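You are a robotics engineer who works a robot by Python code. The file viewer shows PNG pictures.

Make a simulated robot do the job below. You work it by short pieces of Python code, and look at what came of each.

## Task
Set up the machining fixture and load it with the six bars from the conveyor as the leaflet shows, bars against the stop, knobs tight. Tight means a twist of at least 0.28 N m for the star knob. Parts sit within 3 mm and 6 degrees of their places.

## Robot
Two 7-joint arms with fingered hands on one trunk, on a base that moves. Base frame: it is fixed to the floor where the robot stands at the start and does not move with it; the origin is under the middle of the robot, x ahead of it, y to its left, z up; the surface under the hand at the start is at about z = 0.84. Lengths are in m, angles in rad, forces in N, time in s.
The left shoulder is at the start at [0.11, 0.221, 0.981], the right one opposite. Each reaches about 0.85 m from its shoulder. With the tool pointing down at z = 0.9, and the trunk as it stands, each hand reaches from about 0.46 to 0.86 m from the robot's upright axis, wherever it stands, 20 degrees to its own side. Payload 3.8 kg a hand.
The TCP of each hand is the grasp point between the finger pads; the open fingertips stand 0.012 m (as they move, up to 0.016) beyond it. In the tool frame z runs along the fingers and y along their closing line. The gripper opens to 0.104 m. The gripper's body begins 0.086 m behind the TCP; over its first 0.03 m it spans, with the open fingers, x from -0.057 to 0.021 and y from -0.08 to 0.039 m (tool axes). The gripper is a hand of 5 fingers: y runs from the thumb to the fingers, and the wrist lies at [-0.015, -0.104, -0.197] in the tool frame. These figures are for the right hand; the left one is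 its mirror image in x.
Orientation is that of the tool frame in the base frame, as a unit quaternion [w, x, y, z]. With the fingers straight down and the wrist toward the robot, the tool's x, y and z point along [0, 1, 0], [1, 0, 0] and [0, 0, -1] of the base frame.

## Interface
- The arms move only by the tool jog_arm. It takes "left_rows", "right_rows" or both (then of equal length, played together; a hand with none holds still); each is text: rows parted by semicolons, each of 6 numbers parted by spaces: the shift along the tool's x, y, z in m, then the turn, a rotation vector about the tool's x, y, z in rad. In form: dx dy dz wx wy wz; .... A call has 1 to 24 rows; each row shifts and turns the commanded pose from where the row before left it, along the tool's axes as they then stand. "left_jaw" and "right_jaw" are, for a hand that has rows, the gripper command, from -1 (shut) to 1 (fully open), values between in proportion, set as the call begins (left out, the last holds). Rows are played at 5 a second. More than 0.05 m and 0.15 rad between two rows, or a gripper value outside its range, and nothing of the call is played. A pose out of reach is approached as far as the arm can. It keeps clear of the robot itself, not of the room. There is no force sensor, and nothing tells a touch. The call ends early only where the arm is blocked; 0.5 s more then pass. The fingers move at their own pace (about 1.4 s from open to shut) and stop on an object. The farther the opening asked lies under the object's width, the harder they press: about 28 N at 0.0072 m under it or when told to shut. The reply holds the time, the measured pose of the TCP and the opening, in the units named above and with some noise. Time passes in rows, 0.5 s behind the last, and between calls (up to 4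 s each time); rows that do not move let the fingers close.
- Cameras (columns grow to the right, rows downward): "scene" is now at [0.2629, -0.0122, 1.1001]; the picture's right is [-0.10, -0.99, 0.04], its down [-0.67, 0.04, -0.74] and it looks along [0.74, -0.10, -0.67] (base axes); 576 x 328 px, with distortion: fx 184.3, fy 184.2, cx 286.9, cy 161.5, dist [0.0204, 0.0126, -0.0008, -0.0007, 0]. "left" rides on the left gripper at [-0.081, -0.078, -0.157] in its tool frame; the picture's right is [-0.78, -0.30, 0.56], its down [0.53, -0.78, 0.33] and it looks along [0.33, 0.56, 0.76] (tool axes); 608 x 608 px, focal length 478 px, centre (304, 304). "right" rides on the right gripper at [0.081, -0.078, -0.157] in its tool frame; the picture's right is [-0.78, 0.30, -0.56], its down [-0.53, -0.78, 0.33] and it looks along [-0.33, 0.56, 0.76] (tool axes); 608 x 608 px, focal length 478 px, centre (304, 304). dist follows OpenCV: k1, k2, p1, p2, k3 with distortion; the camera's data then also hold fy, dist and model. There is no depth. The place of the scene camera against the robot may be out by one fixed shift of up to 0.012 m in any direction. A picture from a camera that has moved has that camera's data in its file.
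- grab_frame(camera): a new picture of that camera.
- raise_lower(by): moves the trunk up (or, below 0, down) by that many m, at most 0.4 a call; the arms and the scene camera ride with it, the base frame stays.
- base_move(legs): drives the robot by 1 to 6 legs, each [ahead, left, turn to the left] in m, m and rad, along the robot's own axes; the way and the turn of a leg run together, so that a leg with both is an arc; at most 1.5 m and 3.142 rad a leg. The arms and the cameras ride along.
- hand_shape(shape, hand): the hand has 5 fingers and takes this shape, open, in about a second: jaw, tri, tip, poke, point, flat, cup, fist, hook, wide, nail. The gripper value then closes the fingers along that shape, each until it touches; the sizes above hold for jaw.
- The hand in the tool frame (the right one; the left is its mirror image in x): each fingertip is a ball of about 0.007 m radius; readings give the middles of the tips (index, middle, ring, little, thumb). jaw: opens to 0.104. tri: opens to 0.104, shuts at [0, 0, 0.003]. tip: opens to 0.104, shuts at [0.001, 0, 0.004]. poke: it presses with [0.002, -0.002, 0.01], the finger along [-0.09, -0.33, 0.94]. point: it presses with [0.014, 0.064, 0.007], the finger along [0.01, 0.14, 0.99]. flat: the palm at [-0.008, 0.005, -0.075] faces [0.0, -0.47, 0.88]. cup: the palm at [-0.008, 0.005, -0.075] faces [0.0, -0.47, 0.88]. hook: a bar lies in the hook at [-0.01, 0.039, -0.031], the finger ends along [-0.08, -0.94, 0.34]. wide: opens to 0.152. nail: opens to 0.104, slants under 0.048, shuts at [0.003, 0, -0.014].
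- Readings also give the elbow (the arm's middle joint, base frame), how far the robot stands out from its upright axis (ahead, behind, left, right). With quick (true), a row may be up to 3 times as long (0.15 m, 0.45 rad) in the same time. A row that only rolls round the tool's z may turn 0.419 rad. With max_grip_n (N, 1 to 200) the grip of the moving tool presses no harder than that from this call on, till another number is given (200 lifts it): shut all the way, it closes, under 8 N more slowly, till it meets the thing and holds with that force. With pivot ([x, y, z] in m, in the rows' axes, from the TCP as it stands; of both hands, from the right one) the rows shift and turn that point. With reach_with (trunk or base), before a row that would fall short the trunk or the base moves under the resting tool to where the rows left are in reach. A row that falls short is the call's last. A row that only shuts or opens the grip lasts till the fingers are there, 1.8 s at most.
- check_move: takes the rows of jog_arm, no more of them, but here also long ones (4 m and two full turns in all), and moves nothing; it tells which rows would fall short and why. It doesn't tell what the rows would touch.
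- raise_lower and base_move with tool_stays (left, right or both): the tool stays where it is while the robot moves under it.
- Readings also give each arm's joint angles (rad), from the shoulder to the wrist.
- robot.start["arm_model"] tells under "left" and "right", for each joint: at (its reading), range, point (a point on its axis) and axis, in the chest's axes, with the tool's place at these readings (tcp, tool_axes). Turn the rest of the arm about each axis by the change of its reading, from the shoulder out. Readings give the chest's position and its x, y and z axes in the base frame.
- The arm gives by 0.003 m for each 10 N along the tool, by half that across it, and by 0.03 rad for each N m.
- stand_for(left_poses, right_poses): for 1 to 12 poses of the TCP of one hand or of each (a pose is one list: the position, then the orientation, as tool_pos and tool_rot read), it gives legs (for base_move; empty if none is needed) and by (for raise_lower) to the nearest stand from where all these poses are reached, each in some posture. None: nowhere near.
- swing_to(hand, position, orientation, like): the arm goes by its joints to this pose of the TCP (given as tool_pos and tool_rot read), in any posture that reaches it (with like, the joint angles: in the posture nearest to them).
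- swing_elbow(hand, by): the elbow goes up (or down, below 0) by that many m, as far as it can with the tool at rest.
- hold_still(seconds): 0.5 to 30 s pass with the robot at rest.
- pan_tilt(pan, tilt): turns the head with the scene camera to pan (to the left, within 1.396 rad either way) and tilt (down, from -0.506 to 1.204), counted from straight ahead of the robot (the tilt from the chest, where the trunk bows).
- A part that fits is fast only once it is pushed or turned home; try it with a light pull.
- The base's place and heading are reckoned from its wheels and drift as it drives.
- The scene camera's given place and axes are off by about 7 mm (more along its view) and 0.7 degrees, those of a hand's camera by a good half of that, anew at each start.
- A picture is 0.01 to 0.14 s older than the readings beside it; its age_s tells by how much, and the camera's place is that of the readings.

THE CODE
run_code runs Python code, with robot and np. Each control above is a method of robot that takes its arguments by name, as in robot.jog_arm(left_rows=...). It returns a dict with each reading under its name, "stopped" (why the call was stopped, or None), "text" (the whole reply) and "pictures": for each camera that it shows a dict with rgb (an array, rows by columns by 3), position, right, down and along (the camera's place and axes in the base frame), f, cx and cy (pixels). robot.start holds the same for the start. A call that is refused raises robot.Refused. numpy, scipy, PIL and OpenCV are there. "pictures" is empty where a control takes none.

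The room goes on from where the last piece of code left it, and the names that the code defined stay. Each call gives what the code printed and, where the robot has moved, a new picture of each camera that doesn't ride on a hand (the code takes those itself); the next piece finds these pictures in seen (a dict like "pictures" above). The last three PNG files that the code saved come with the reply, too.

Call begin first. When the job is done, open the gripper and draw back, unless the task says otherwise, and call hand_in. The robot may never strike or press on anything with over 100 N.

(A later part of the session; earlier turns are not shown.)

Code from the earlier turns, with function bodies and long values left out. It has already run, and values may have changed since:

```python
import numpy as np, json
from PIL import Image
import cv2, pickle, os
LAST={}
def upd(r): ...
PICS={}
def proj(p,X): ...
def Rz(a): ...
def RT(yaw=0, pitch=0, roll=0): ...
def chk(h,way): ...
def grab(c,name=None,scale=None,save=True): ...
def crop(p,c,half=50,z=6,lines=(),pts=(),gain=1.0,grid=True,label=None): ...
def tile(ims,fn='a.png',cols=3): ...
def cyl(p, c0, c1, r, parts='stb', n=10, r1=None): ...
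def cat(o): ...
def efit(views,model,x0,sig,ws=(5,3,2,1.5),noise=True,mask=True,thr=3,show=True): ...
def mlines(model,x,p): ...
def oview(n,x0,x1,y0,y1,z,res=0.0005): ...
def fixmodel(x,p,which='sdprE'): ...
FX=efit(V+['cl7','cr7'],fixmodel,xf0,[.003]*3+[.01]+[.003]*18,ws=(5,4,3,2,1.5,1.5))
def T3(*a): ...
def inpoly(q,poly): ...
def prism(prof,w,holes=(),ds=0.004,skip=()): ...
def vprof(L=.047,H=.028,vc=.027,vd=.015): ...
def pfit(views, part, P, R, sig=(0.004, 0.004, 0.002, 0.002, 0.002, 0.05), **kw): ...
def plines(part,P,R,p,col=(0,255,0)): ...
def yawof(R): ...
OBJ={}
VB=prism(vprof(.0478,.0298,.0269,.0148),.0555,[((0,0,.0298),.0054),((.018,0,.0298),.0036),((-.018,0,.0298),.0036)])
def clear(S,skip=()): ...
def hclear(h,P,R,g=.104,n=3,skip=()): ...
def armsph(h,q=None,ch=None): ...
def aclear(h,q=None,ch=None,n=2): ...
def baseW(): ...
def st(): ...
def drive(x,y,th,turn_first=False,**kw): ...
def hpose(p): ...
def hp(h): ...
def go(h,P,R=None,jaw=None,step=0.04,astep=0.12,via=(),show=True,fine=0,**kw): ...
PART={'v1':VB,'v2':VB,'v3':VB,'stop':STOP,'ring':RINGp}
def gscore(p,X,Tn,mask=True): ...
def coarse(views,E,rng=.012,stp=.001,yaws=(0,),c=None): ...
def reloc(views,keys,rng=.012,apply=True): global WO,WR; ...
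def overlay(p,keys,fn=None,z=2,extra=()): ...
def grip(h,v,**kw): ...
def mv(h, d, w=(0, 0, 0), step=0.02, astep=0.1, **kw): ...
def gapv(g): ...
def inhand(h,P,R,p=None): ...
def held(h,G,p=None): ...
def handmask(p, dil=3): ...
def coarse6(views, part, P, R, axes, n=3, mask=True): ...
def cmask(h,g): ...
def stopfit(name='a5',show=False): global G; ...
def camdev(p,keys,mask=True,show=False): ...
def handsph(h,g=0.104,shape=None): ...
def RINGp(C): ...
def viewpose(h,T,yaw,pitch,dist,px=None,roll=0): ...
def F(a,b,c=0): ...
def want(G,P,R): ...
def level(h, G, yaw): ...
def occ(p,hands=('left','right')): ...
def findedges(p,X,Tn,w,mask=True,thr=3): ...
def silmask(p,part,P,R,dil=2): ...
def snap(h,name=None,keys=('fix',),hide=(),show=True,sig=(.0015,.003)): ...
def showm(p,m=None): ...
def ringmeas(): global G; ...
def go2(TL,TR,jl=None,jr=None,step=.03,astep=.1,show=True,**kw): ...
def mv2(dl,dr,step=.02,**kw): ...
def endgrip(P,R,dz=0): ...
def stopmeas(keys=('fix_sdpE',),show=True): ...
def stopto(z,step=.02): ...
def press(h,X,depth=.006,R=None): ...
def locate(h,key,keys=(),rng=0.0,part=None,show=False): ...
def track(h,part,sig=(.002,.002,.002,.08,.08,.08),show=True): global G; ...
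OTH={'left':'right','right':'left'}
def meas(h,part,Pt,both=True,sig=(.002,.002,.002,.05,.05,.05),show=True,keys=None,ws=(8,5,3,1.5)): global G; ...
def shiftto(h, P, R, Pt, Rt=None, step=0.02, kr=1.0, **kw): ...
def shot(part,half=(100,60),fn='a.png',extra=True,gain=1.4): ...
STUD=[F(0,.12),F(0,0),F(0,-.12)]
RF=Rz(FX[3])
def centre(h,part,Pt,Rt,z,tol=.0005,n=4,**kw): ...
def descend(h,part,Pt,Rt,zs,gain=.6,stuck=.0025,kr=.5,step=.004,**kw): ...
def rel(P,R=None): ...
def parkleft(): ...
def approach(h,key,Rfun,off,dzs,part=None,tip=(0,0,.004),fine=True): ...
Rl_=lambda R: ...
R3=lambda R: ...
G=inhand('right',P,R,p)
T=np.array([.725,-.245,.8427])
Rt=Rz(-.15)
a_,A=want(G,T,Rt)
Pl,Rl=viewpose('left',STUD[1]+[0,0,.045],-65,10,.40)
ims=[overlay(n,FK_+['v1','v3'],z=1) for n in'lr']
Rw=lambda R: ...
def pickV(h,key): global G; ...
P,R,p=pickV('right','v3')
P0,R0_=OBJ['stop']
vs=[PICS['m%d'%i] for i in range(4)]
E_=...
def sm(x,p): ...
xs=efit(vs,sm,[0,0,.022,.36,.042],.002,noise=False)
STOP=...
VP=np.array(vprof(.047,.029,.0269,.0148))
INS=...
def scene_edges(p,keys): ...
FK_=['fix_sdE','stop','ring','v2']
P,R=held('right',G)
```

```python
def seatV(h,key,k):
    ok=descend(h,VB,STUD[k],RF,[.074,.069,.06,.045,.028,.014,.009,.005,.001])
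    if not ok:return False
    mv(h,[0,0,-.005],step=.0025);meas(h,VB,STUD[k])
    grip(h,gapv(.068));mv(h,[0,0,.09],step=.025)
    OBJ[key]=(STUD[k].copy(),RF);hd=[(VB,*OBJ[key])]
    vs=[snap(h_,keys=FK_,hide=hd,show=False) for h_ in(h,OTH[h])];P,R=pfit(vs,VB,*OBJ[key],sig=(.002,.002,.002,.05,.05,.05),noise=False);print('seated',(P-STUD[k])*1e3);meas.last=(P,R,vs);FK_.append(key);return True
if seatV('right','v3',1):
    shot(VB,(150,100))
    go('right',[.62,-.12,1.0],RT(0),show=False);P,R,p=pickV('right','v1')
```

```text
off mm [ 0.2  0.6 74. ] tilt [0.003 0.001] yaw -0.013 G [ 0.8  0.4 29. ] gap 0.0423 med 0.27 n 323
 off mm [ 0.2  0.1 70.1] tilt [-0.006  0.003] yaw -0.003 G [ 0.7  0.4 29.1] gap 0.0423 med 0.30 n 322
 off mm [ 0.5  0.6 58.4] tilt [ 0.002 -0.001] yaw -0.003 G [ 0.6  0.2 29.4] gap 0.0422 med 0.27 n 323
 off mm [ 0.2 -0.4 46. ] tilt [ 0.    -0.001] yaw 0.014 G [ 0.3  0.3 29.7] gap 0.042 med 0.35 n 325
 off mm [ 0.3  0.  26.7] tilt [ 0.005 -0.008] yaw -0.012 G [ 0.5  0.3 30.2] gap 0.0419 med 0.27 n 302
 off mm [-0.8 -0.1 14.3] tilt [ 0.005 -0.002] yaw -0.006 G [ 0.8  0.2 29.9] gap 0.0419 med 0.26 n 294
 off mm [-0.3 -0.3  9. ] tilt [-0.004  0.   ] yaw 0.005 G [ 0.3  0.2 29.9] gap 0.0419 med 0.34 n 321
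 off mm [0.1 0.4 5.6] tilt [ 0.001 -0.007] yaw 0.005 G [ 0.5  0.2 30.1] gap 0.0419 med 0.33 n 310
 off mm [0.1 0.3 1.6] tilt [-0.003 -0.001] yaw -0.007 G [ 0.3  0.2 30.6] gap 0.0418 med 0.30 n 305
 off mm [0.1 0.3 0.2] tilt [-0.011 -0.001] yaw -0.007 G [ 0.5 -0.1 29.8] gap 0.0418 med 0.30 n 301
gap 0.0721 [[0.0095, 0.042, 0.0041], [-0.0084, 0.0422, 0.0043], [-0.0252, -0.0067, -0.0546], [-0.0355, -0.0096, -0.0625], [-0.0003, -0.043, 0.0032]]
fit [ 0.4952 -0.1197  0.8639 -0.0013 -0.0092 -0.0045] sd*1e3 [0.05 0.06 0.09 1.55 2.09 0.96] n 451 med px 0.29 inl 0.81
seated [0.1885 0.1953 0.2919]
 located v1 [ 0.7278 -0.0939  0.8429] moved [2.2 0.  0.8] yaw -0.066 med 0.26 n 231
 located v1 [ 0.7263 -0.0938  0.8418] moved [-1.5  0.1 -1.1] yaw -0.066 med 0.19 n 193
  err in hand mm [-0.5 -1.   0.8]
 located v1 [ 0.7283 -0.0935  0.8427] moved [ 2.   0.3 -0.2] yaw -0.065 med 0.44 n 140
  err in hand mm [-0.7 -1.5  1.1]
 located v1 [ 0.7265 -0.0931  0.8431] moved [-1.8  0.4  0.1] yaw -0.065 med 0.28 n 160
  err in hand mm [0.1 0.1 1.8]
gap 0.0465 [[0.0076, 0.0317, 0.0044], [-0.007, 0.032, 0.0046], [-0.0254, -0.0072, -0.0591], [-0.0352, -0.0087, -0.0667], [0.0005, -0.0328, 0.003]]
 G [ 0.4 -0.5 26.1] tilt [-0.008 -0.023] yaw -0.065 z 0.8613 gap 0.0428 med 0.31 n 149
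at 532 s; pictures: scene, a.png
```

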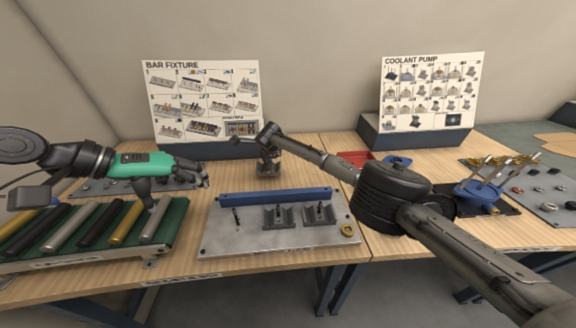

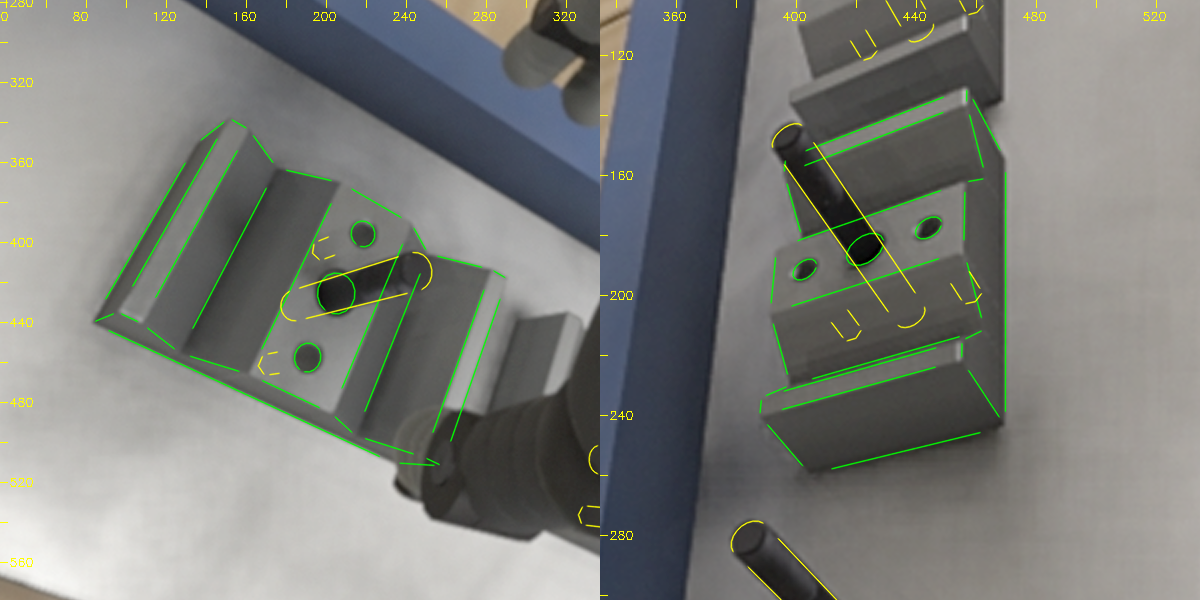

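```python
Pl,Rl=viewpose('left',STUD[0]+[0,0,.045],-65,10,.41);print(Pl,hclear('left',Pl,Rl));go('left',Pl,Rl)
mv('right',[-.02,0,.11],step=.03);P,R=held('right',G)
shiftto('right',P,R,STUD[0]+[0,0,.10],RF,step=.03)
meas('right',VB,STUD[0]);centre('right',VB,STUD[0],RF,.085,tol=.001);centre('right',VB,STUD[0],RF,.079)
P,R,_=meas.last
if np.linalg.norm((P-STUD[0])[:2])<.0008: seatV('right','v1',0)
shot(VB,(150,100))
```

```text
[0.4768 0.2245 1.0297] [('conv', 73), ('table', 165), ('stop', 173)]
left at [0.4742 0.2251 1.0293] err [-2.6  0.7 -0.4] [ 0.18 -0.22 -0.16] gap 0.0972 q [0.3, 1.637, -0.278, 1.855, 2.325, -1.016, -1.098] [('lwall', 124), ('conv', 223)]
 off mm [ 0.3  0.3 99.1] tilt [-0.01  -0.006] yaw 0.011 G [ 0.2  0.2 27.8] gap 0.0428 med 0.26 n 323
 off mm [ 0.3 -0.6 84.4] tilt [-0.002  0.006] yaw -0.043 G [ 0.6  0.1 27.3] gap 0.0433 med 0.28 n 302
 off mm [-0.2 -1.  79.6] tilt [0.005 0.012] yaw 0.019 G [-0.7 -0.1 27.2] gap 0.0431 med 0.25 n 307
 off mm [ 0.3  0.6 78.9] tilt [ 0.003 -0.001] yaw 0.005 G [-0.5 -0.2 27.1] gap 0.0425 med 0.29 n 318
 off mm [ 0.1  0.  78.4] tilt [-0.001  0.002] yaw 0.001 G [-0.7  0.1 27.9] gap 0.0425 med 0.31 n 304
 off mm [-0.1  1.  74.9] tilt [-0.009  0.006] yaw -0.011 G [-0.4 -0.2 27.2] gap 0.0425 med 0.26 n 314
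 off mm [-0.1  0.6 68.2] tilt [ 0.001 -0.006] yaw -0.004 G [-0.2 -0.3 27. ] gap 0.0425 med 0.28 n 315
 off mm [-0.1 -0.2 60.2] tilt [ 0.002 -0.006] yaw -0.005 G [-0.2 -0.3 27. ] gap 0.0425 med 0.27 n 309
 off mm [-0.5 -1.  45.3] tilt [-0.005 -0.   ] yaw -0.002 G [-0.2 -0.1 27.5] gap 0.0425 med 0.28 n 287
 off mm [-0.6 -0.2 27.8] tilt [-0.002  0.002] yaw -0.001 G [-0.4 -0.1 27.6] gap 0.0425 med 0.29 n 290
 off mm [-0.6  0.3 14.3] tilt [0.01 0.01] yaw 0.007 G [-0.6 -0.3 27.5] gap 0.0425 med 0.27 n 273
 off mm [-0.2  0.4  8. ] tilt [-0.006  0.006] yaw 0.005 G [-0.6 -0.4 27.6] gap 0.0424 med 0.35 n 296
 off mm [-0.1  0.   5.2] tilt [-0.004  0.016] yaw -0.009 G [-0.5 -0.6 27.5] gap 0.0424 med 0.27 n 286
 off mm [ 0.  -0.2  1.6] tilt [-0.002  0.023] yaw -0.005 G [-1.  -0.7 27.8] gap 0.0424 med 0.26 n 270
 off mm [-0.   0.   0.2] tilt [-0.005 -0.004] yaw -0.006 G [-0.4 -0.9 27.3] gap 0.0424 med 0.30 n 277
gap 0.0702 [[0.009, 0.043, 0.0045], [-0.0095, 0.0413, 0.0038], [-0.0247, -0.0062, -0.0562], [-0.0372, -0.0077, -0.0614], [0.0003, -0.0438, 0.0028]]
fit [ 0.4954  0.0001  0.8638  0.0013 -0.0067 -0.004 ] sd*1e3 [0.05 0.06 0.09 1.53 2.07 0.99] n 450 med px 0.27 inl 0.81
seated [ 0.1342 -0.0013  0.1868]
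at 577 s; pictures: scene, a.png
```

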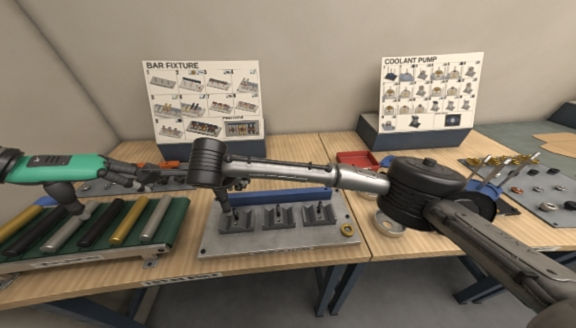

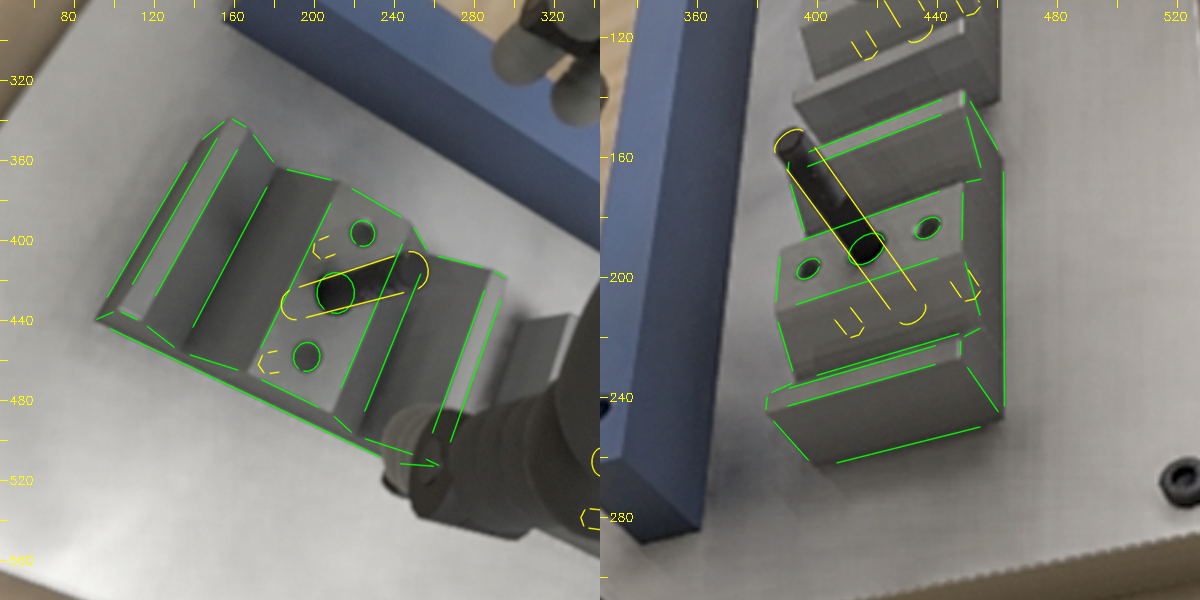

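```python
go('right',[.52,-.36,1.08],RT(.7),via=[(np.array([.5,-.1,1.05]),RT(0))])
go('left',[.50,.27,1.06],RT(-.2,-.1));c1_=snap('left','c1',keys=());go('left',[.50,.40,1.06],RT(-.1,-.1,.15));c2_=snap('left','c2',keys=());st()
print(T3('tl3',491,348-0,'tl4',337,473)) if 0 else None
tile([oview(n,.40,.60,.12,.60,.915) for n in('tl3','tl4','c1','c2')],cols=2)
```

```text
right at [ 0.518  -0.3623  1.0788] err [-2.  -2.3 -1.2] [ 0.29 -0.3   0.05] gap 0.0702 q [1.229, 1.309, -0.902, 1.948, 1.635, -1.197, -0.112] [('table', 326), ('stud3', 349)]
left at [0.5018 0.2699 1.0606] err [ 1.8 -0.1  0.6] [-0.42  0.03  0.18] gap 0.0972 q [0.014, 2.278, -0.169, 1.977, 2.164, -0.576, 0.054] [('lwall', 191), ('conv', 288)]
left at [0.4981 0.3983 1.0625] err [-1.9 -1.7  2.5] [0.01 0.19 0.11] gap 0.0972 q [0.086, 2.227, -0.353, 1.791, 2.1, -0.613, -0.117] [('lwall', 177), ('conv', 288)]
left [0.4979 0.3978 1.0605] z [-0.089   0.1588 -0.9833] gap 0.0972 q [0.086, 2.227, -0.353, 1.791, 2.1, -0.613, -0.117] elb [0.1075 0.3617 1.38  ] [('lwall', 177), ('conv', 288)] [('conv', 108), ('lwall', 175)]
right [ 0.5185 -0.363   1.0795] z [ 0.0054  0.0048 -1.    ] gap 0.0702 q [1.225, 1.306, -0.906, 1.948, 1.63, -1.196, -0.108] elb [ 0.1707 -0.5933  1.1886] [('table', 327), ('stud3', 349)] [('stud3', 160), ('stop', 165)]
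base [ 0.0432 -0.0946 -0.0137] chest [ 0.0346 -0.0974  1.2135] pitch 0.078 trunk [-0.285, 0.172] out [0.543, 0.376, 0.546, 0.569] t 587.5
at 588 s; pictures: scene, a.png
```

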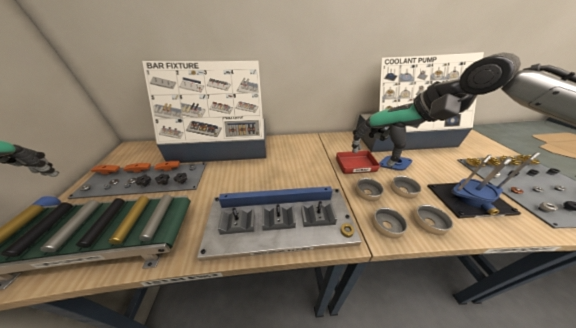

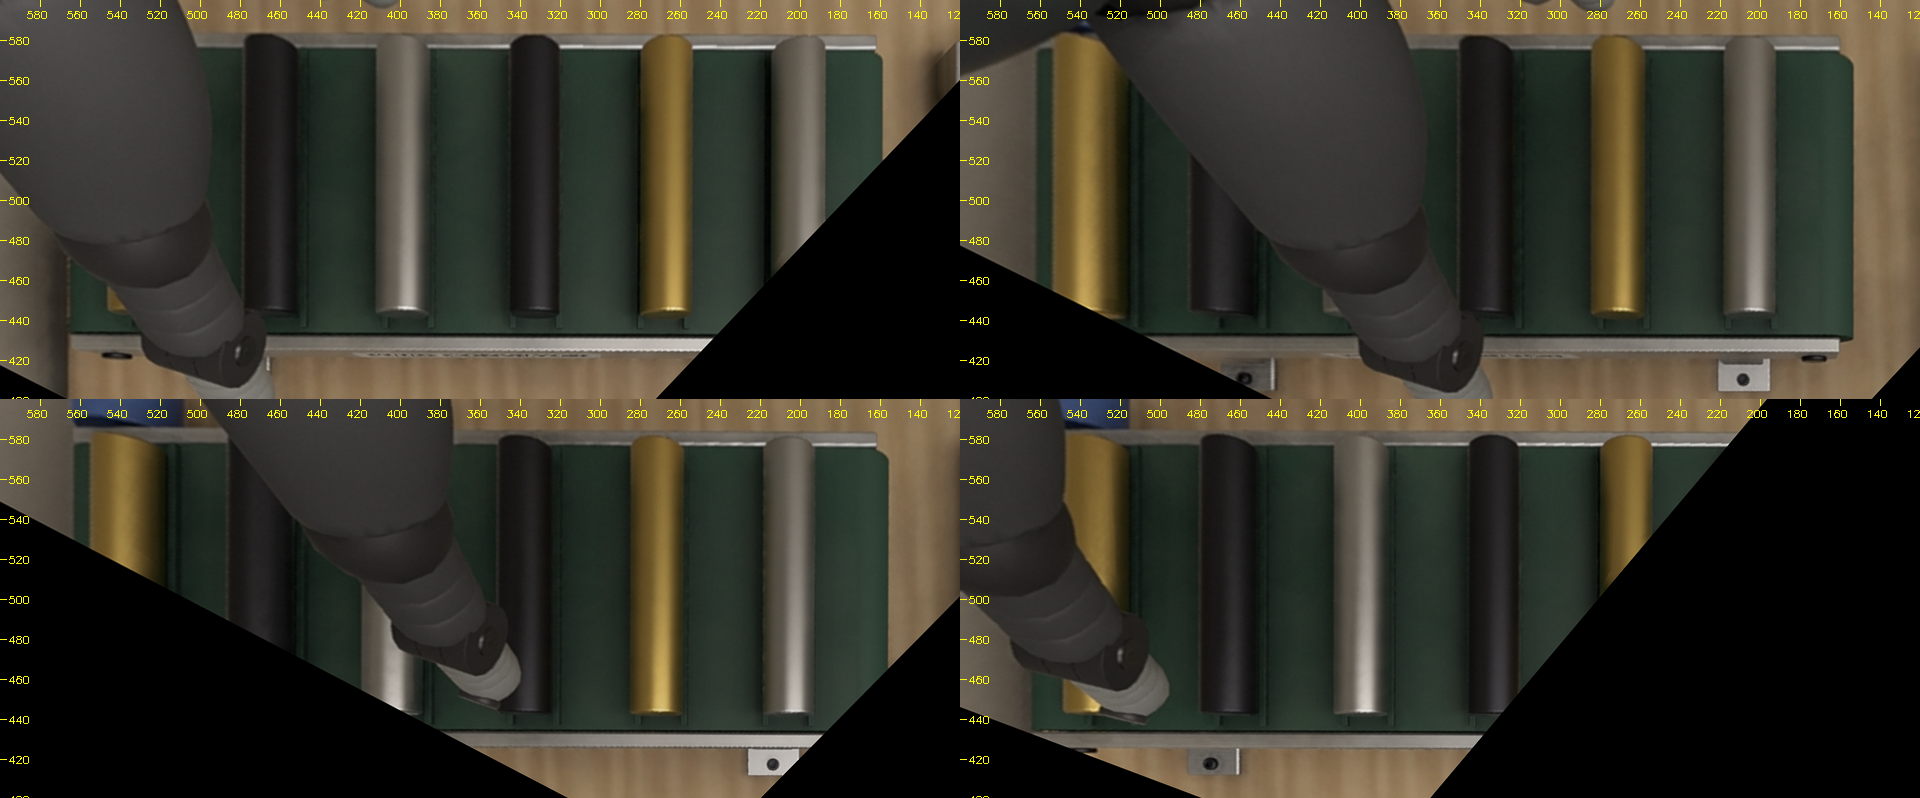

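```python
def barm(x,p):
    o=[]
    for k in range(6):
        y=x[4+k];a=np.array([x[0],y,x[2]]);b=np.array([x[1],y,x[2]])
        o+=cyl(p,b,a,x[3],'s',14)+cyl(p,b,a,x[3]-.0003,'tb',8)
    return o
for n in('tl3','tl4'):PICS[n]['occ']=occ(PICS[n],['left'])
xb=efit(['tl3','tl4','c1','c2'],barm,[.441,.569,.925,.0125]+[.207+.065*k for k in range(6)],.003,ws=(7,5,3,2,1.5));vs=efit.views
tile([crop(vs[i],c,100,3,mlines(barm,xb,vs[i]),gain=1.5) for i,c in((2,[.46,.24,.92]),(2,[.56,.24,.92]),(3,[.56,.43,.92]))])
```

```text
fit [0.4437 0.5698 0.9258 0.0124 0.2051 0.2687 0.3328 0.4024 0.4681 0.5312] sd*1e3 [0.33 0.66 1.13 0.05 0.33 0.29 0.4  0.61 0.84 1.03] n 488 med px 0.20 inl 0.84
at 588 s; pictures: a.png
```

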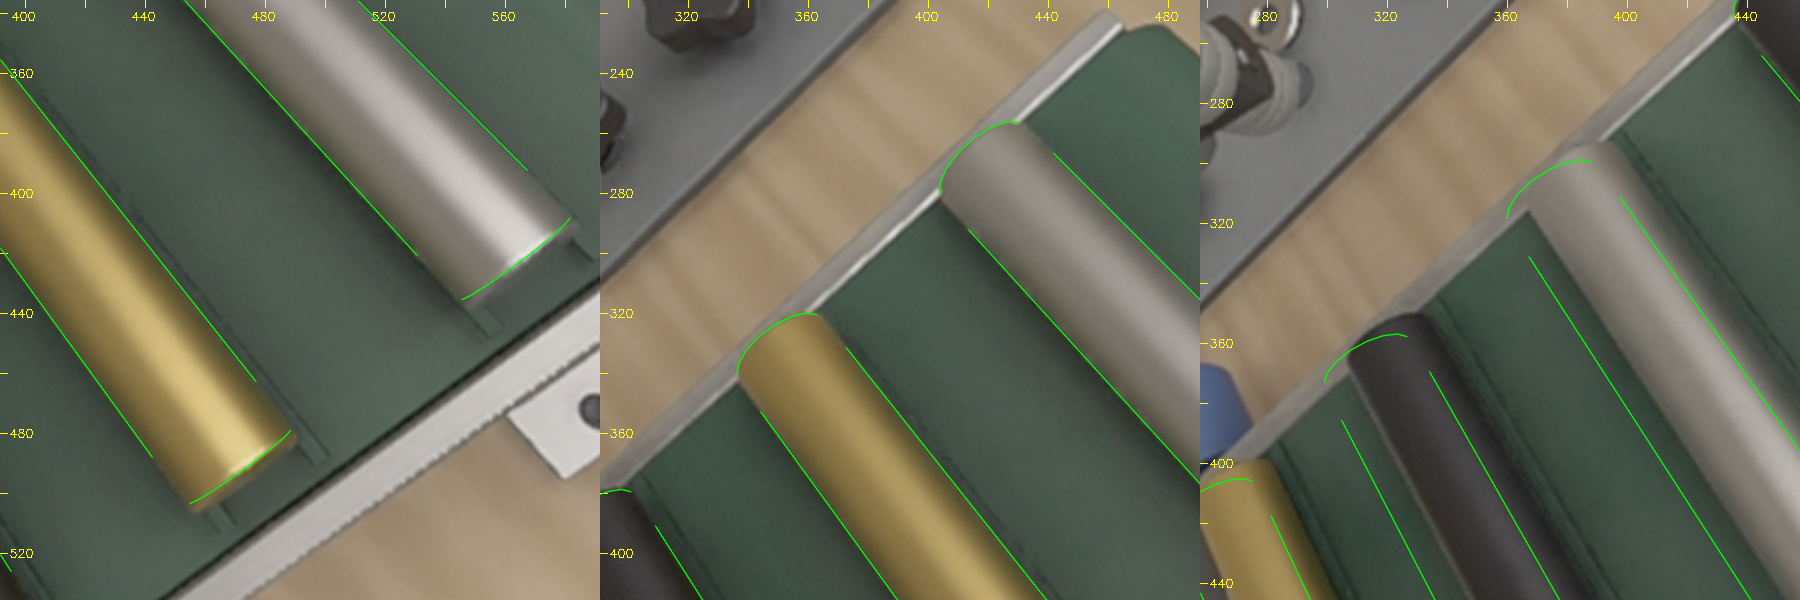

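```python
def barpart(L,r=.0125):
    def e(C):
        p={'position':C};a=np.array([-L/2,0,0]);b=-a;o=cyl(p,a,b,r,'s',14)
        for c0,c1 in((a,b),(b,a)):
            sees=(C-c1)@(c1-c0)>0
            o+=cyl(p,c0,c1,r-.0003,'t' if sees else 'n',8)
        return o
    return e
def barm(x,p):
    o=[]
    for k in range(6):
        c=np.array([x[0],x[4+k],x[2]]);o+=[(X+c,Tn) for X,Tn in barpart(x[1],x[3])(p['position']-c)]
    return o
xb=efit(['tl3','tl4','c1','c2'],barm,[.506,.129,.9245,.0125]+[.2051+.064*k for k in range(6)],.003,ws=(4,3,2,1.5));vs=efit.views
tile([crop(vs[i],c,100,3,mlines(barm,xb,vs[i]),gain=1.5) for i,c in((2,[.46,.24,.92]),(3,[.46,.40,.92]),(3,[.56,.43,.92]))])
```

```text
fit [0.5058 0.1287 0.9249 0.0125 0.205  0.2688 0.3331 0.3965 0.4592 0.5244] sd*1e3 [0.47 0.46 1.12 0.05 0.33 0.29 0.4  0.59 0.79 1.01] n 584 med px 0.15 inl 0.90
at 588 s; pictures: a.png
```

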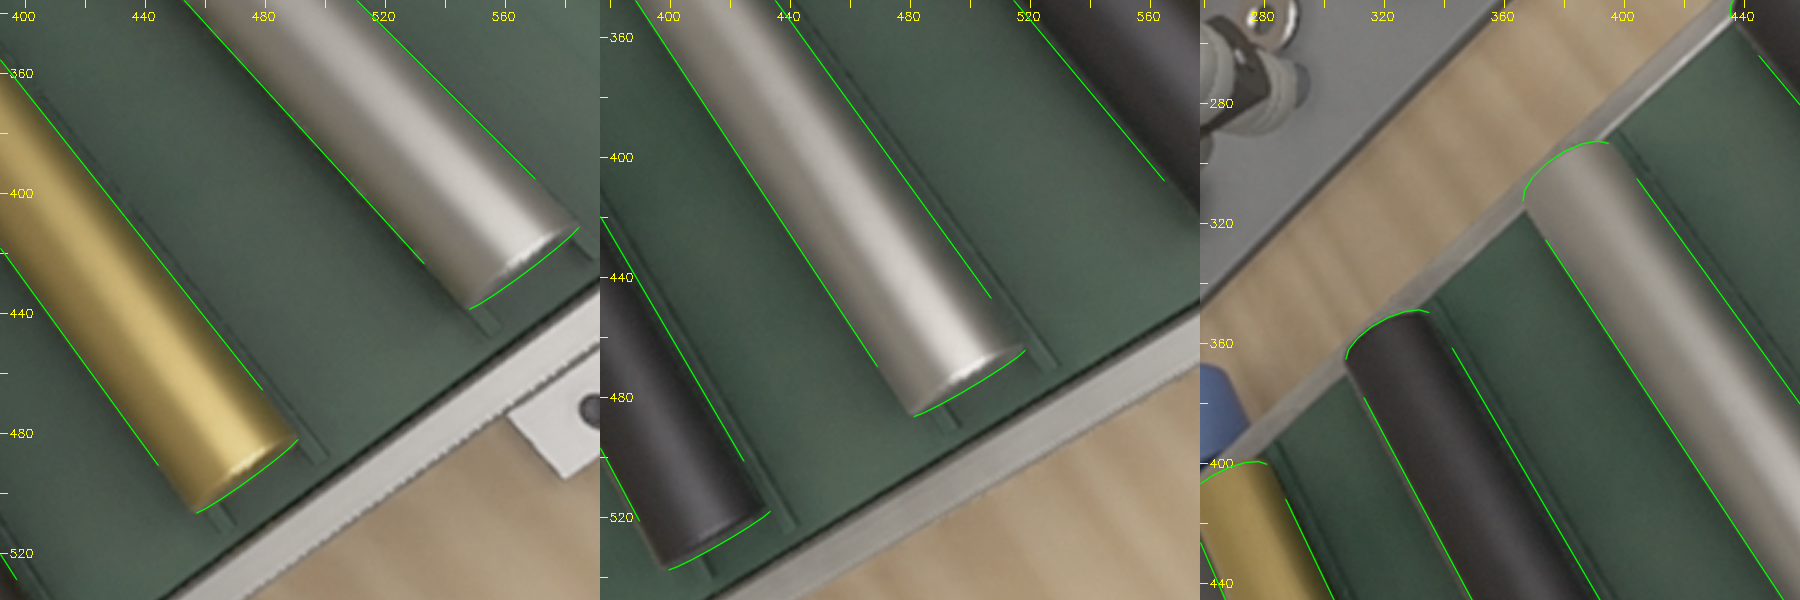

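```python
BAR=barpart(.1295);INS[id(BAR)]=lambda Y:(np.abs(Y[...,0])<.064)&(Y[...,1]**2+Y[...,2]**2<.012**2)
for k in range(6):OBJ['b%d'%(k+1)]=(np.array([.506,xb[4+k],.9243]),np.eye(3));PART['b%d'%(k+1)]=BAR
go('left',[.506,.21,1.03],RT(0));upd(robot.swing_elbow(hand='left',by=-0.13));st()
upd(robot.hand_shape(shape='wide',hand='left'))
for v in(1,.85,.7,.5):print(v,end=' ');grip('left',v)
grip('left',1);p=snap('left',keys=());Image.fromarray(showm(p)).save('a.png')
```

```text
left at [0.5059 0.2115 1.0291] err [-0.1  1.5 -0.9] [-0.08  0.07 -0.28] gap 0.0972 q [-0.106, 2.265, -0.033, 2.178, 1.412, -0.527, 1.009] [('lwall', 192), ('conv', 246)]
left [0.5065 0.2126 1.0278] z [-0.0028 -0.0005 -1.    ] gap 0.0972 q [-0.291, 1.763, 0.349, 2.176, 1.234, -0.969, 0.845] elb [0.1264 0.4068 1.2629] [('lwall', 132), ('conv', 246)] [('conv', 81), ('table', 172)]
right [ 0.5187 -0.3625  1.0801] z [ 0.0073  0.0043 -1.    ] gap 0.0702 q [1.225, 1.306, -0.906, 1.948, 1.63, -1.196, -0.108] elb [ 0.1707 -0.5933  1.1886] [('table', 328), ('stud3', 349)] [('stud3', 160), ('stop', 166)]
base [ 0.0432 -0.0946 -0.0137] chest [ 0.0347 -0.0969  1.2138] pitch 0.078 trunk [-0.285, 0.172] out [0.543, 0.376, 0.58, 0.568] t 593.2
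1 gap 0.1515 [[-0.0051, 0.0831, -0.0147], [0.0104, 0.083, -0.0131], [0.027, 0.083, -0.0166], [0.0457, 0.0753, -0.035], [0.0, -0.0832, -0.0154]]
0.85 gap 0.1415 [[-0.0071, 0.0751, -0.0092], [0.0111, 0.0749, -0.0068], [0.0269, 0.0784, -0.0118], [0.0442, 0.0705, -0.0298], [-0.0005, -0.0774, -0.0084]]
0.7 gap 0.1295 [[-0.0057, 0.0711, -0.0052], [0.0111, 0.0717, -0.004], [0.0271, 0.0732, -0.0076], [0.0429, 0.0685, -0.0271], [-0.0001, -0.0716, -0.0053]]
0.5 gap 0.1143 [[-0.0057, 0.0639, 0.0005], [0.0118, 0.0648, 0.0019], [0.0286, 0.0649, -0.0022], [0.0435, 0.0609, -0.0229], [0.0002, -0.0651, -0.0012]]
gap 0.1517 [[-0.0068, 0.0823, -0.0149], [0.011, 0.0829, -0.0129], [0.0286, 0.0836, -0.0177], [0.0454, 0.0773, -0.037], [0.0004, -0.0841, -0.0153]]
at 600 s; pictures: scene, a.png
```

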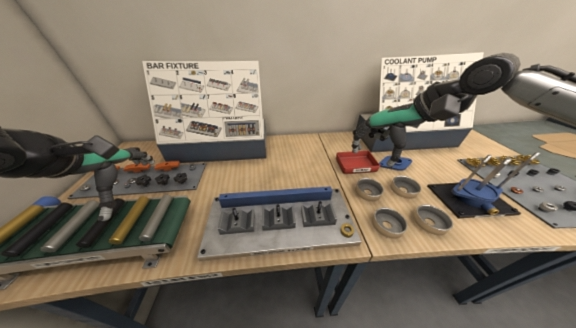

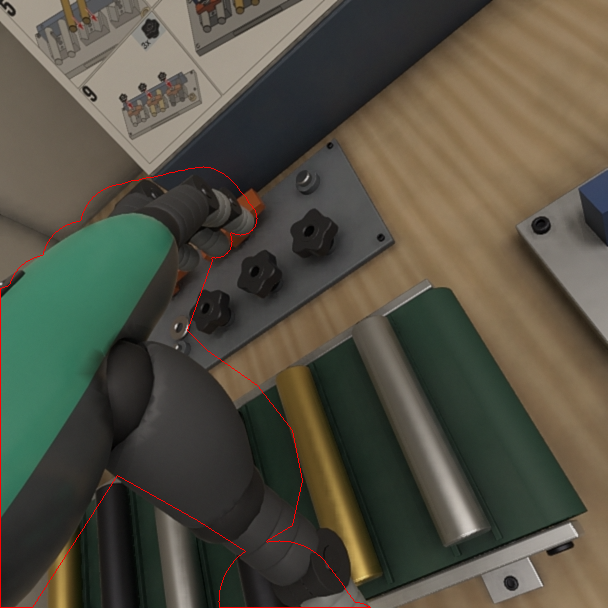

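```python
BT=np.array([.0025,0,-.0015])
def barloc(h,key,keys=(),z=None):
    P,R=OBJ[key];p=snap(h,keys=keys,show=False)
    P,R=pfit([p],BAR,P,R,sig=(.003,.003,.0008,1e-4,.003,.03),ws=(7,4,2.5,1.5),noise=False,show=False)
    print(' located',key,P,'yaw %.3f'%yawof(R),'med %.2f n %d'%(np.median(np.abs(efit.r)),len(efit.r)),'sd',np.round(efit.sd[:3]*1e3,1));return P,Rz(yawof(R)),p
def pickbar(key,lean=0.0):
    global G
    h='left';P,R=OBJ[key];z0=P[2]
    for dz in(.06,.028):
        Rg=RT(yawof(R),0,lean);go(h,np.r_[P[:2],z0+dz]-Rg@BT,Rg,jaw=.95,step=.035 if dz>.05 else .016,show=False);P,R,p=barloc(h,key);OBJ[key]=(np.r_[P[:2],z0],R)
    e=P-hpose(p)[0]-hpose(p)[1]@BT;mv(h,e,step=.01);P,R,p=barloc(h,key);print('  err',np.round((inhand(h,P,R,p)[0]-BT)*1e3,1),aclear(h))
    G=inhand(h,P,R,p);grip(h,.5,max_grip_n=200);mv(h,[0,0,.03],step=.008)
    return track(h,BAR,sig=(.002,.002,.002,1e-4,.05,.05))
P,R,p=pickbar('b1');upd(robot.hold_still(seconds=1.5));P,R,p=track('left',BAR,sig=(.002,.002,.002,1e-4,.05,.05))
Image.fromarray(crop(p,(304,304),304,1,plines(BAR,P,R,p),grid=False)).save('a.png')
```

```text
located b1 [0.5061 0.2058 0.9236] yaw -0.002 med 0.09 n 43 sd [0.1 0.1 0.3]
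 located b1 [0.5053 0.2045 0.9223] yaw -0.000 med 0.13 n 43 sd [0.1 0.1 0.2]
 located b1 [0.5053 0.2059 0.9231] yaw -0.002 med 0.08 n 31 sd [0.1 0.1 0.2]
  err [ 2.4 -0.3  0.1] [('conv', 139), ('lwall', 144)]
gap 0.1273 [[-0.0051, 0.0713, -0.0045], [0.0111, 0.0717, -0.0044], [0.0275, 0.0648, -0.0019], [0.0431, 0.0607, -0.0233], [-0.0011, -0.0714, -0.0054]]
 G [ 4.4  0.3 -0.2] tilt [0.055 0.003] yaw 0.021 z 0.9517 gap 0.1236 med 0.05 n 22
 G [ 4.2  0.1 -0.4] tilt [0.059 0.004] yaw 0.025 z 0.9518 gap 0.1236 med 0.08 n 23
at 608 s; pictures: scene, a.png
```

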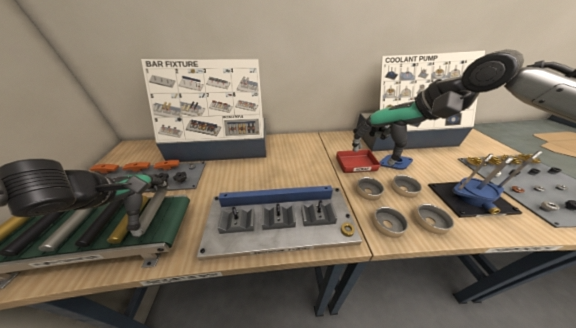

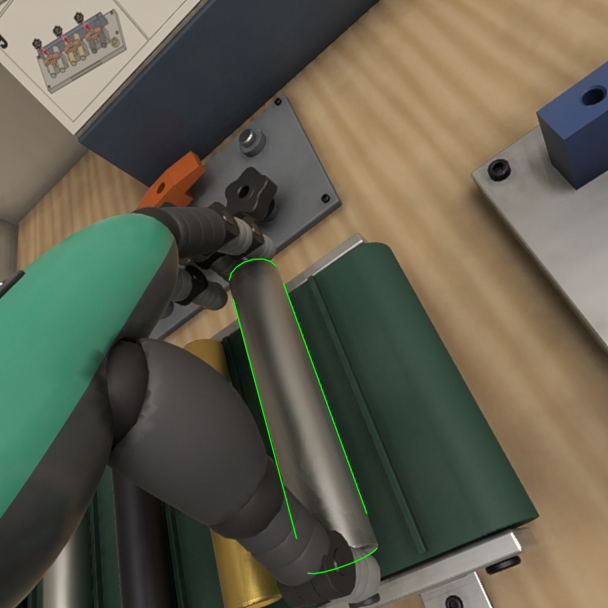

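```python
ZB=.0150+.0125*2**.5
def seatpos(k,s): return STUD[k]+RF@[0,s*.0269,ZB]
BS=(.002,.002,.002,1e-4,.05,.05)
def barR(R):
    x=R[:,0];y=np.cross([0,0,1],x);y/=np.linalg.norm(y);return np.c_[x,y,np.cross(x,y)]
def barmeas(T,**kw):
    global G
    P,R=meas('left',BAR,T,sig=BS,**kw);R=barR(R);G=inhand('left',P,R,meas.last[2][0]);meas.last=(P,R,meas.last[2]);return P,R
def observe(h,T,yaw,pitch=10,dist=.42,px=None,via=()):
    Pv,Rv=viewpose(h,T,yaw,pitch,dist,px);c=hclear(h,Pv,Rv)
    if c[0][1]<25:print('too close',c);return
    go(h,Pv,Rv,show=False,via=via);print(' observer',h,Pv,c[:2],aclear(h),np.round((hp(h)[0]-Pv)*1e3))
S_=seatpos(0,-1);T=S_+[-.0195,0,0]
observe('right',T+[0,0,.015],72)
mv('left',[0,0,.03]);P,R=held('left',G);R=barR(R);G=inhand('left',P,R)
shiftto('left',P,R,T+[0,0,.08],RF,step=.03);P,R=barmeas(T)
shiftto('left',P,R,T+[0,0,.03],RF,step=.015);P,R=barmeas(T);st()
tile([crop(v,(304,304),304,1,plines(BAR,P,R,v),grid=False) for v in meas.last[2]])
```

```text
observer right [ 0.4824 -0.2591  1.0388] [('stud3', 104), ('stud2', 123)] [('stud3', 272), ('table', 291)] [-1.  0.  1.]
 off mm [-0.3  1.1 78.7] tilt [-0.038  0.003] yaw -0.017 G [4.9 0.  1.2] gap 0.1234 med 0.20 n 50
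 off mm [ 1.3  0.4 28.3] tilt [ 0.005 -0.007] yaw 0.003 G [4.7 0.1 1.2] gap 0.1233 med 0.11 n 46
left [ 0.4764 -0.0316  0.9248] z [ 0.0213  0.0095 -0.9997] gap 0.1233 q [-1.124, 2.559, 0.902, 2.199, 0.808, -1.121, 1.878] elb [0.3219 0.2621 1.29  ] [('stud1', 175), ('stud2', 197)] [('stop', 14), ('stud1', 37)]
right [ 0.482  -0.2585  1.039 ] z [ 0.0479  0.1586 -0.9862] gap 0.0702 q [1.1, 1.19, -0.941, 1.986, 1.885, -1.063, -0.623] elb [ 0.1911 -0.5821  1.1615] [('stud3', 273), ('table', 294)] [('stud3', 97), ('stud2', 130)]
base [ 0.0432 -0.0946 -0.0137] chest [ 0.0351 -0.0964  1.2179] pitch 0.076 trunk [-0.285, 0.172] out [0.517, 0.376, 0.428, 0.559] t 614.0
at 614 s; pictures: scene, a.png
```

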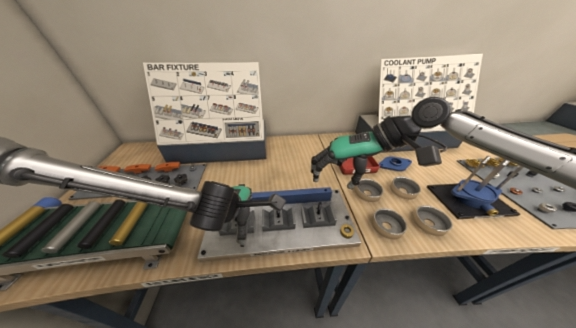

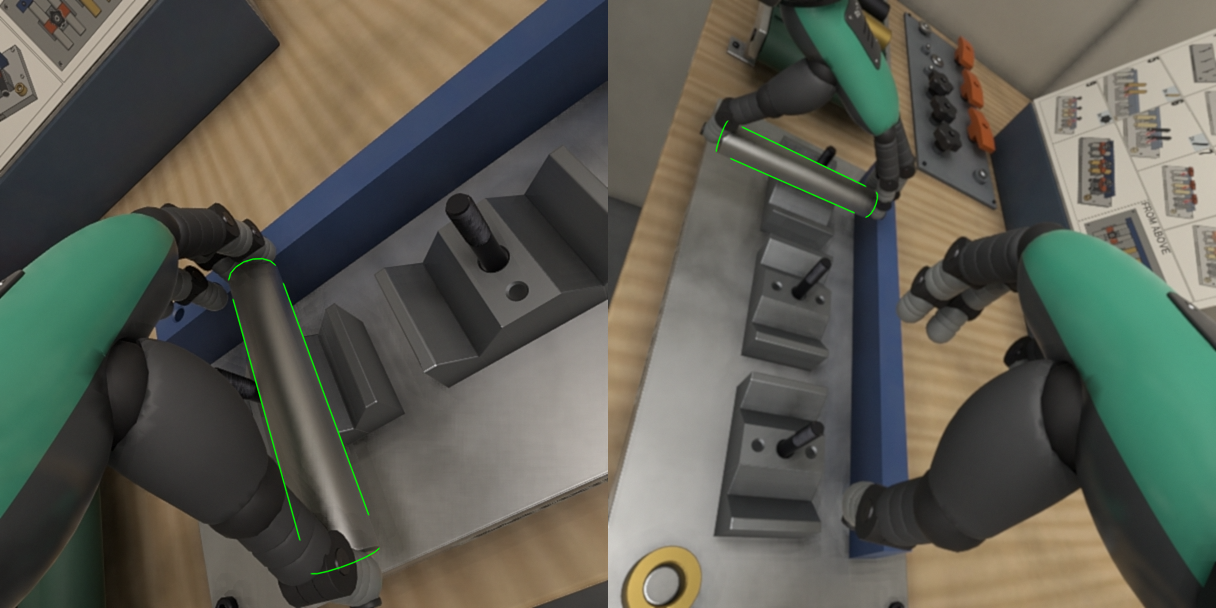

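```python
shiftto('left',P,R,T+[0,0,.010],RF,step=.008);P,R=barmeas(T)
shiftto('left',P,R,T+[0,0,-.0005],RF,step=.004);P,R=barmeas(T)
print(LAST['left_joint angles'])
if abs(P[2]-T[2])<.002:
    grip('left',.8);upd(robot.hold_still(seconds=.5));P,R=barmeas(T)
shot(BAR,(250,100))
```

```text
off mm [-1.2 -0.5 11.5] tilt [0.004 0.007] yaw 0.000 G [ 4.5 -0.4  1. ] gap 0.1232 med 0.15 n 41
 off mm [-1.6  0.8  9.9] tilt [ 0.003 -0.   ] yaw 0.001 G [ 4.5 -0.4  0.9] gap 0.1232 med 0.19 n 39
[-1.157, 2.566, 0.885, 2.196, 0.75, -1.117, 1.915]
at 616 s; pictures: scene, a.png
```

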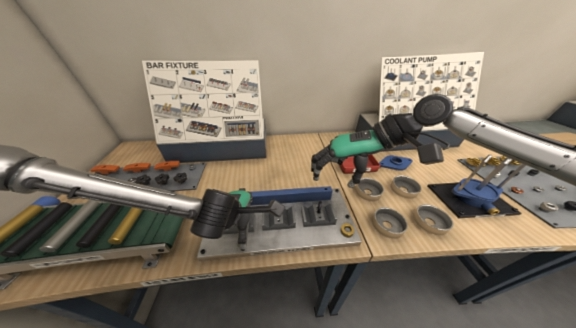

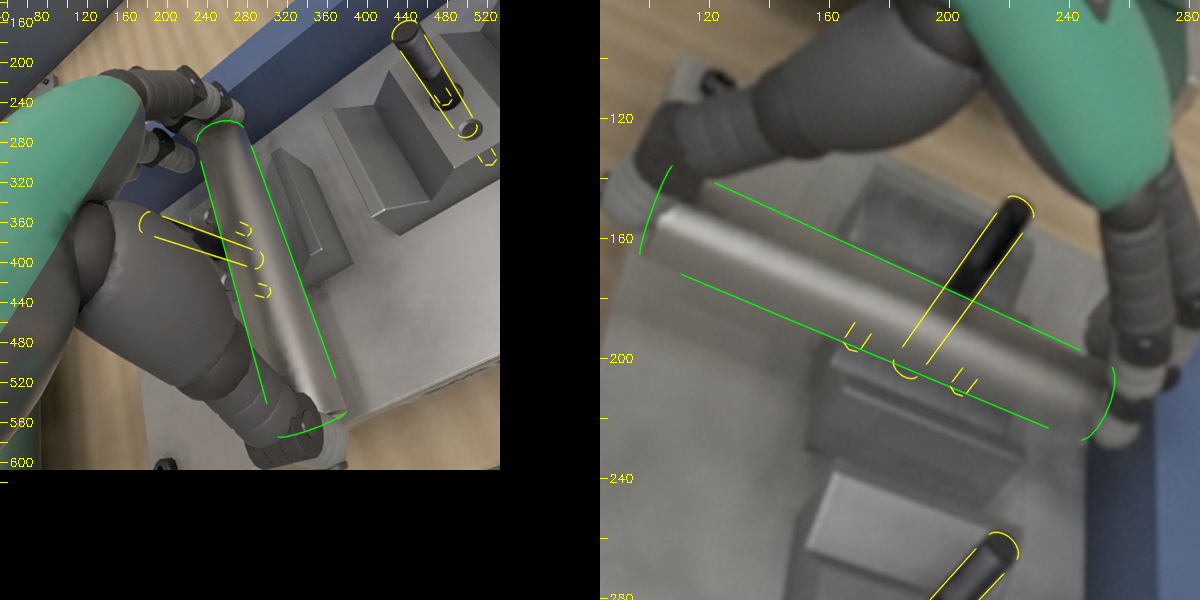

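```python
a0=hp('left')[0];r=mv('left',[0,0,.09],step=.025);print(hp('left')[0]-a0)
go('left',[.51,.2,1.05],step=.03)
upd(robot.swing_elbow(hand='left',by=-0.30));st()
```

```text
[-0.0001  0.0007  0.0903]
left at [0.5091 0.1985 1.0478] err [-0.9 -1.5 -2.2] [-0.2   0.1  -0.02] gap 0.1085 q [-0.654, 1.696, 0.805, 2.196, 1.211, -1.077, 0.826] [('lwall', 129), ('conv', 263)]
left [0.5099 0.1984 1.0508] z [ 0.0311  0.0026 -0.9995] gap 0.1109 q [-0.799, 1.682, 0.97, 2.197, 1.201, -1.103, 0.817] elb [0.1339 0.4122 1.234 ] [('lwall', 128), ('conv', 266)] [('conv', 103), ('stop', 187)]
right [ 0.4814 -0.2586  1.0407] z [ 0.0498  0.1606 -0.9858] gap 0.0702 q [1.115, 1.196, -0.937, 1.993, 1.892, -1.07, -0.613] elb [ 0.1926 -0.5814  1.1611] [('stud3', 274), ('table', 292)] [('stud3', 99), ('stud2', 132)]
base [ 0.043  -0.0945 -0.0137] chest [ 0.036  -0.0963  1.213 ] pitch 0.080 trunk [-0.285, 0.171] out [0.543, 0.376, 0.578, 0.559] t 620.6
at 621 s; pictures: scene
```

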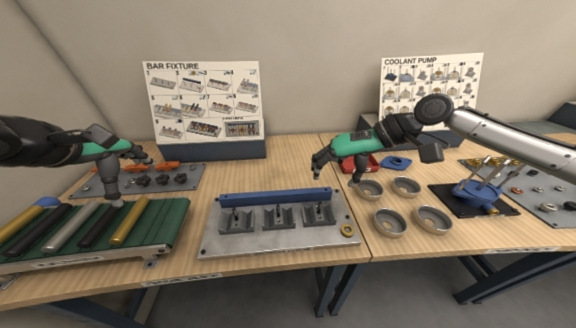

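```python
print(LAST['left_fingertips'])
l=grab('left',save=False);r=grab('right',save=False);s_=grab('scene',save=False)
tile([l['rgb'],r['rgb'],crop(s_,(130,190),100,3,gain=1.3)])
```

```text
[[-0.0062, 0.0612, 0.0017], [0.0115, 0.064, 0.0013], [0.0275, 0.0651, -0.003], [0.0435, 0.0622, -0.0223], [0.0004, -0.0632, -0.0009]]
at 621 s; pictures: a.png
```

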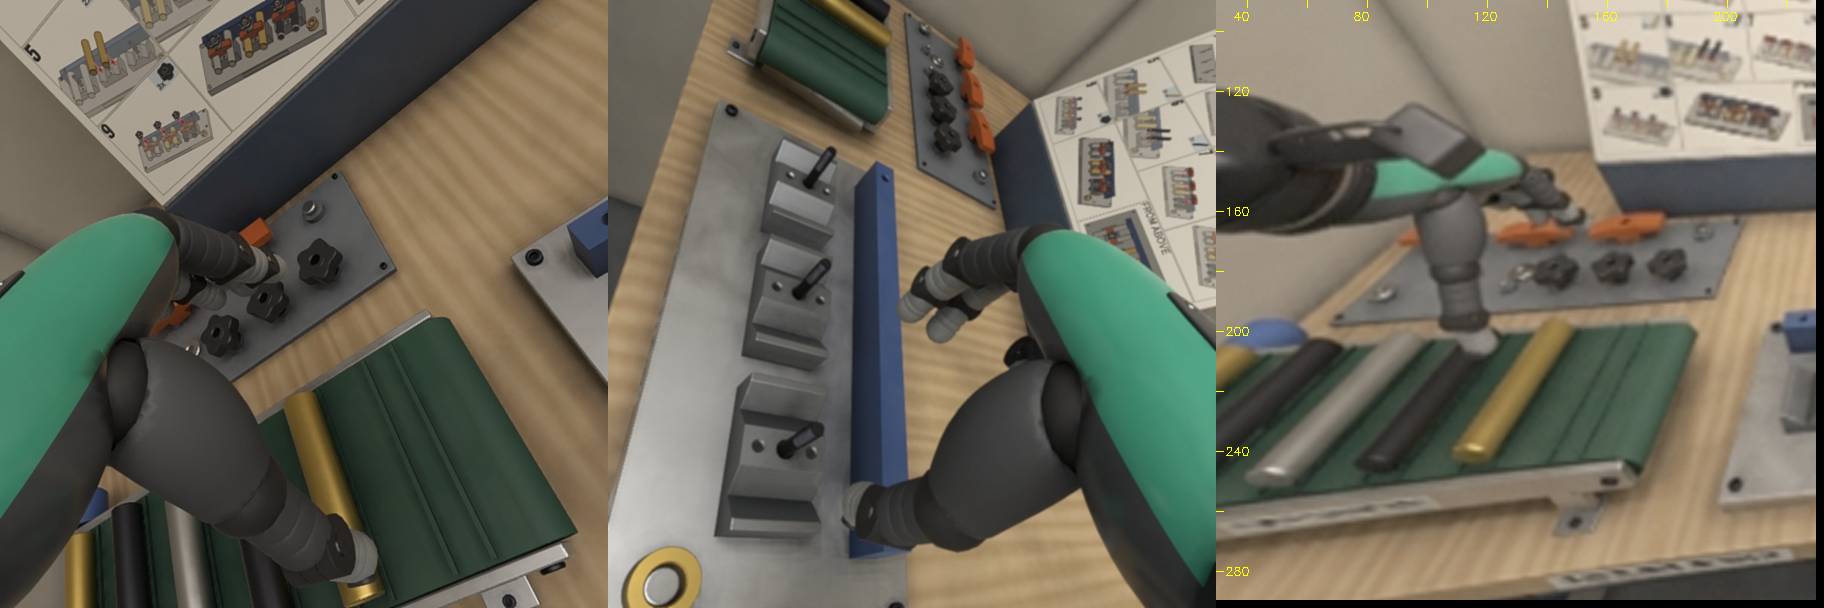

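```python
ims=[]
for pan,tilt in[(.3,.75),(.3,1.2),(-.5,1.2),(1.2,1.1)]:
    upd(robot.pan_tilt(pan=pan,tilt=tilt));s_=grab('scene','f%d'%len(ims),save=False);ims.append(cv2.resize((255*(s_['rgb']/255.)**.75).astype(np.uint8),None,fx=1.6,fy=1.6,interpolation=cv2.INTER_CUBIC))
tile(ims,cols=2)
```

```text
at 627 s; pictures: scene, a.png
```

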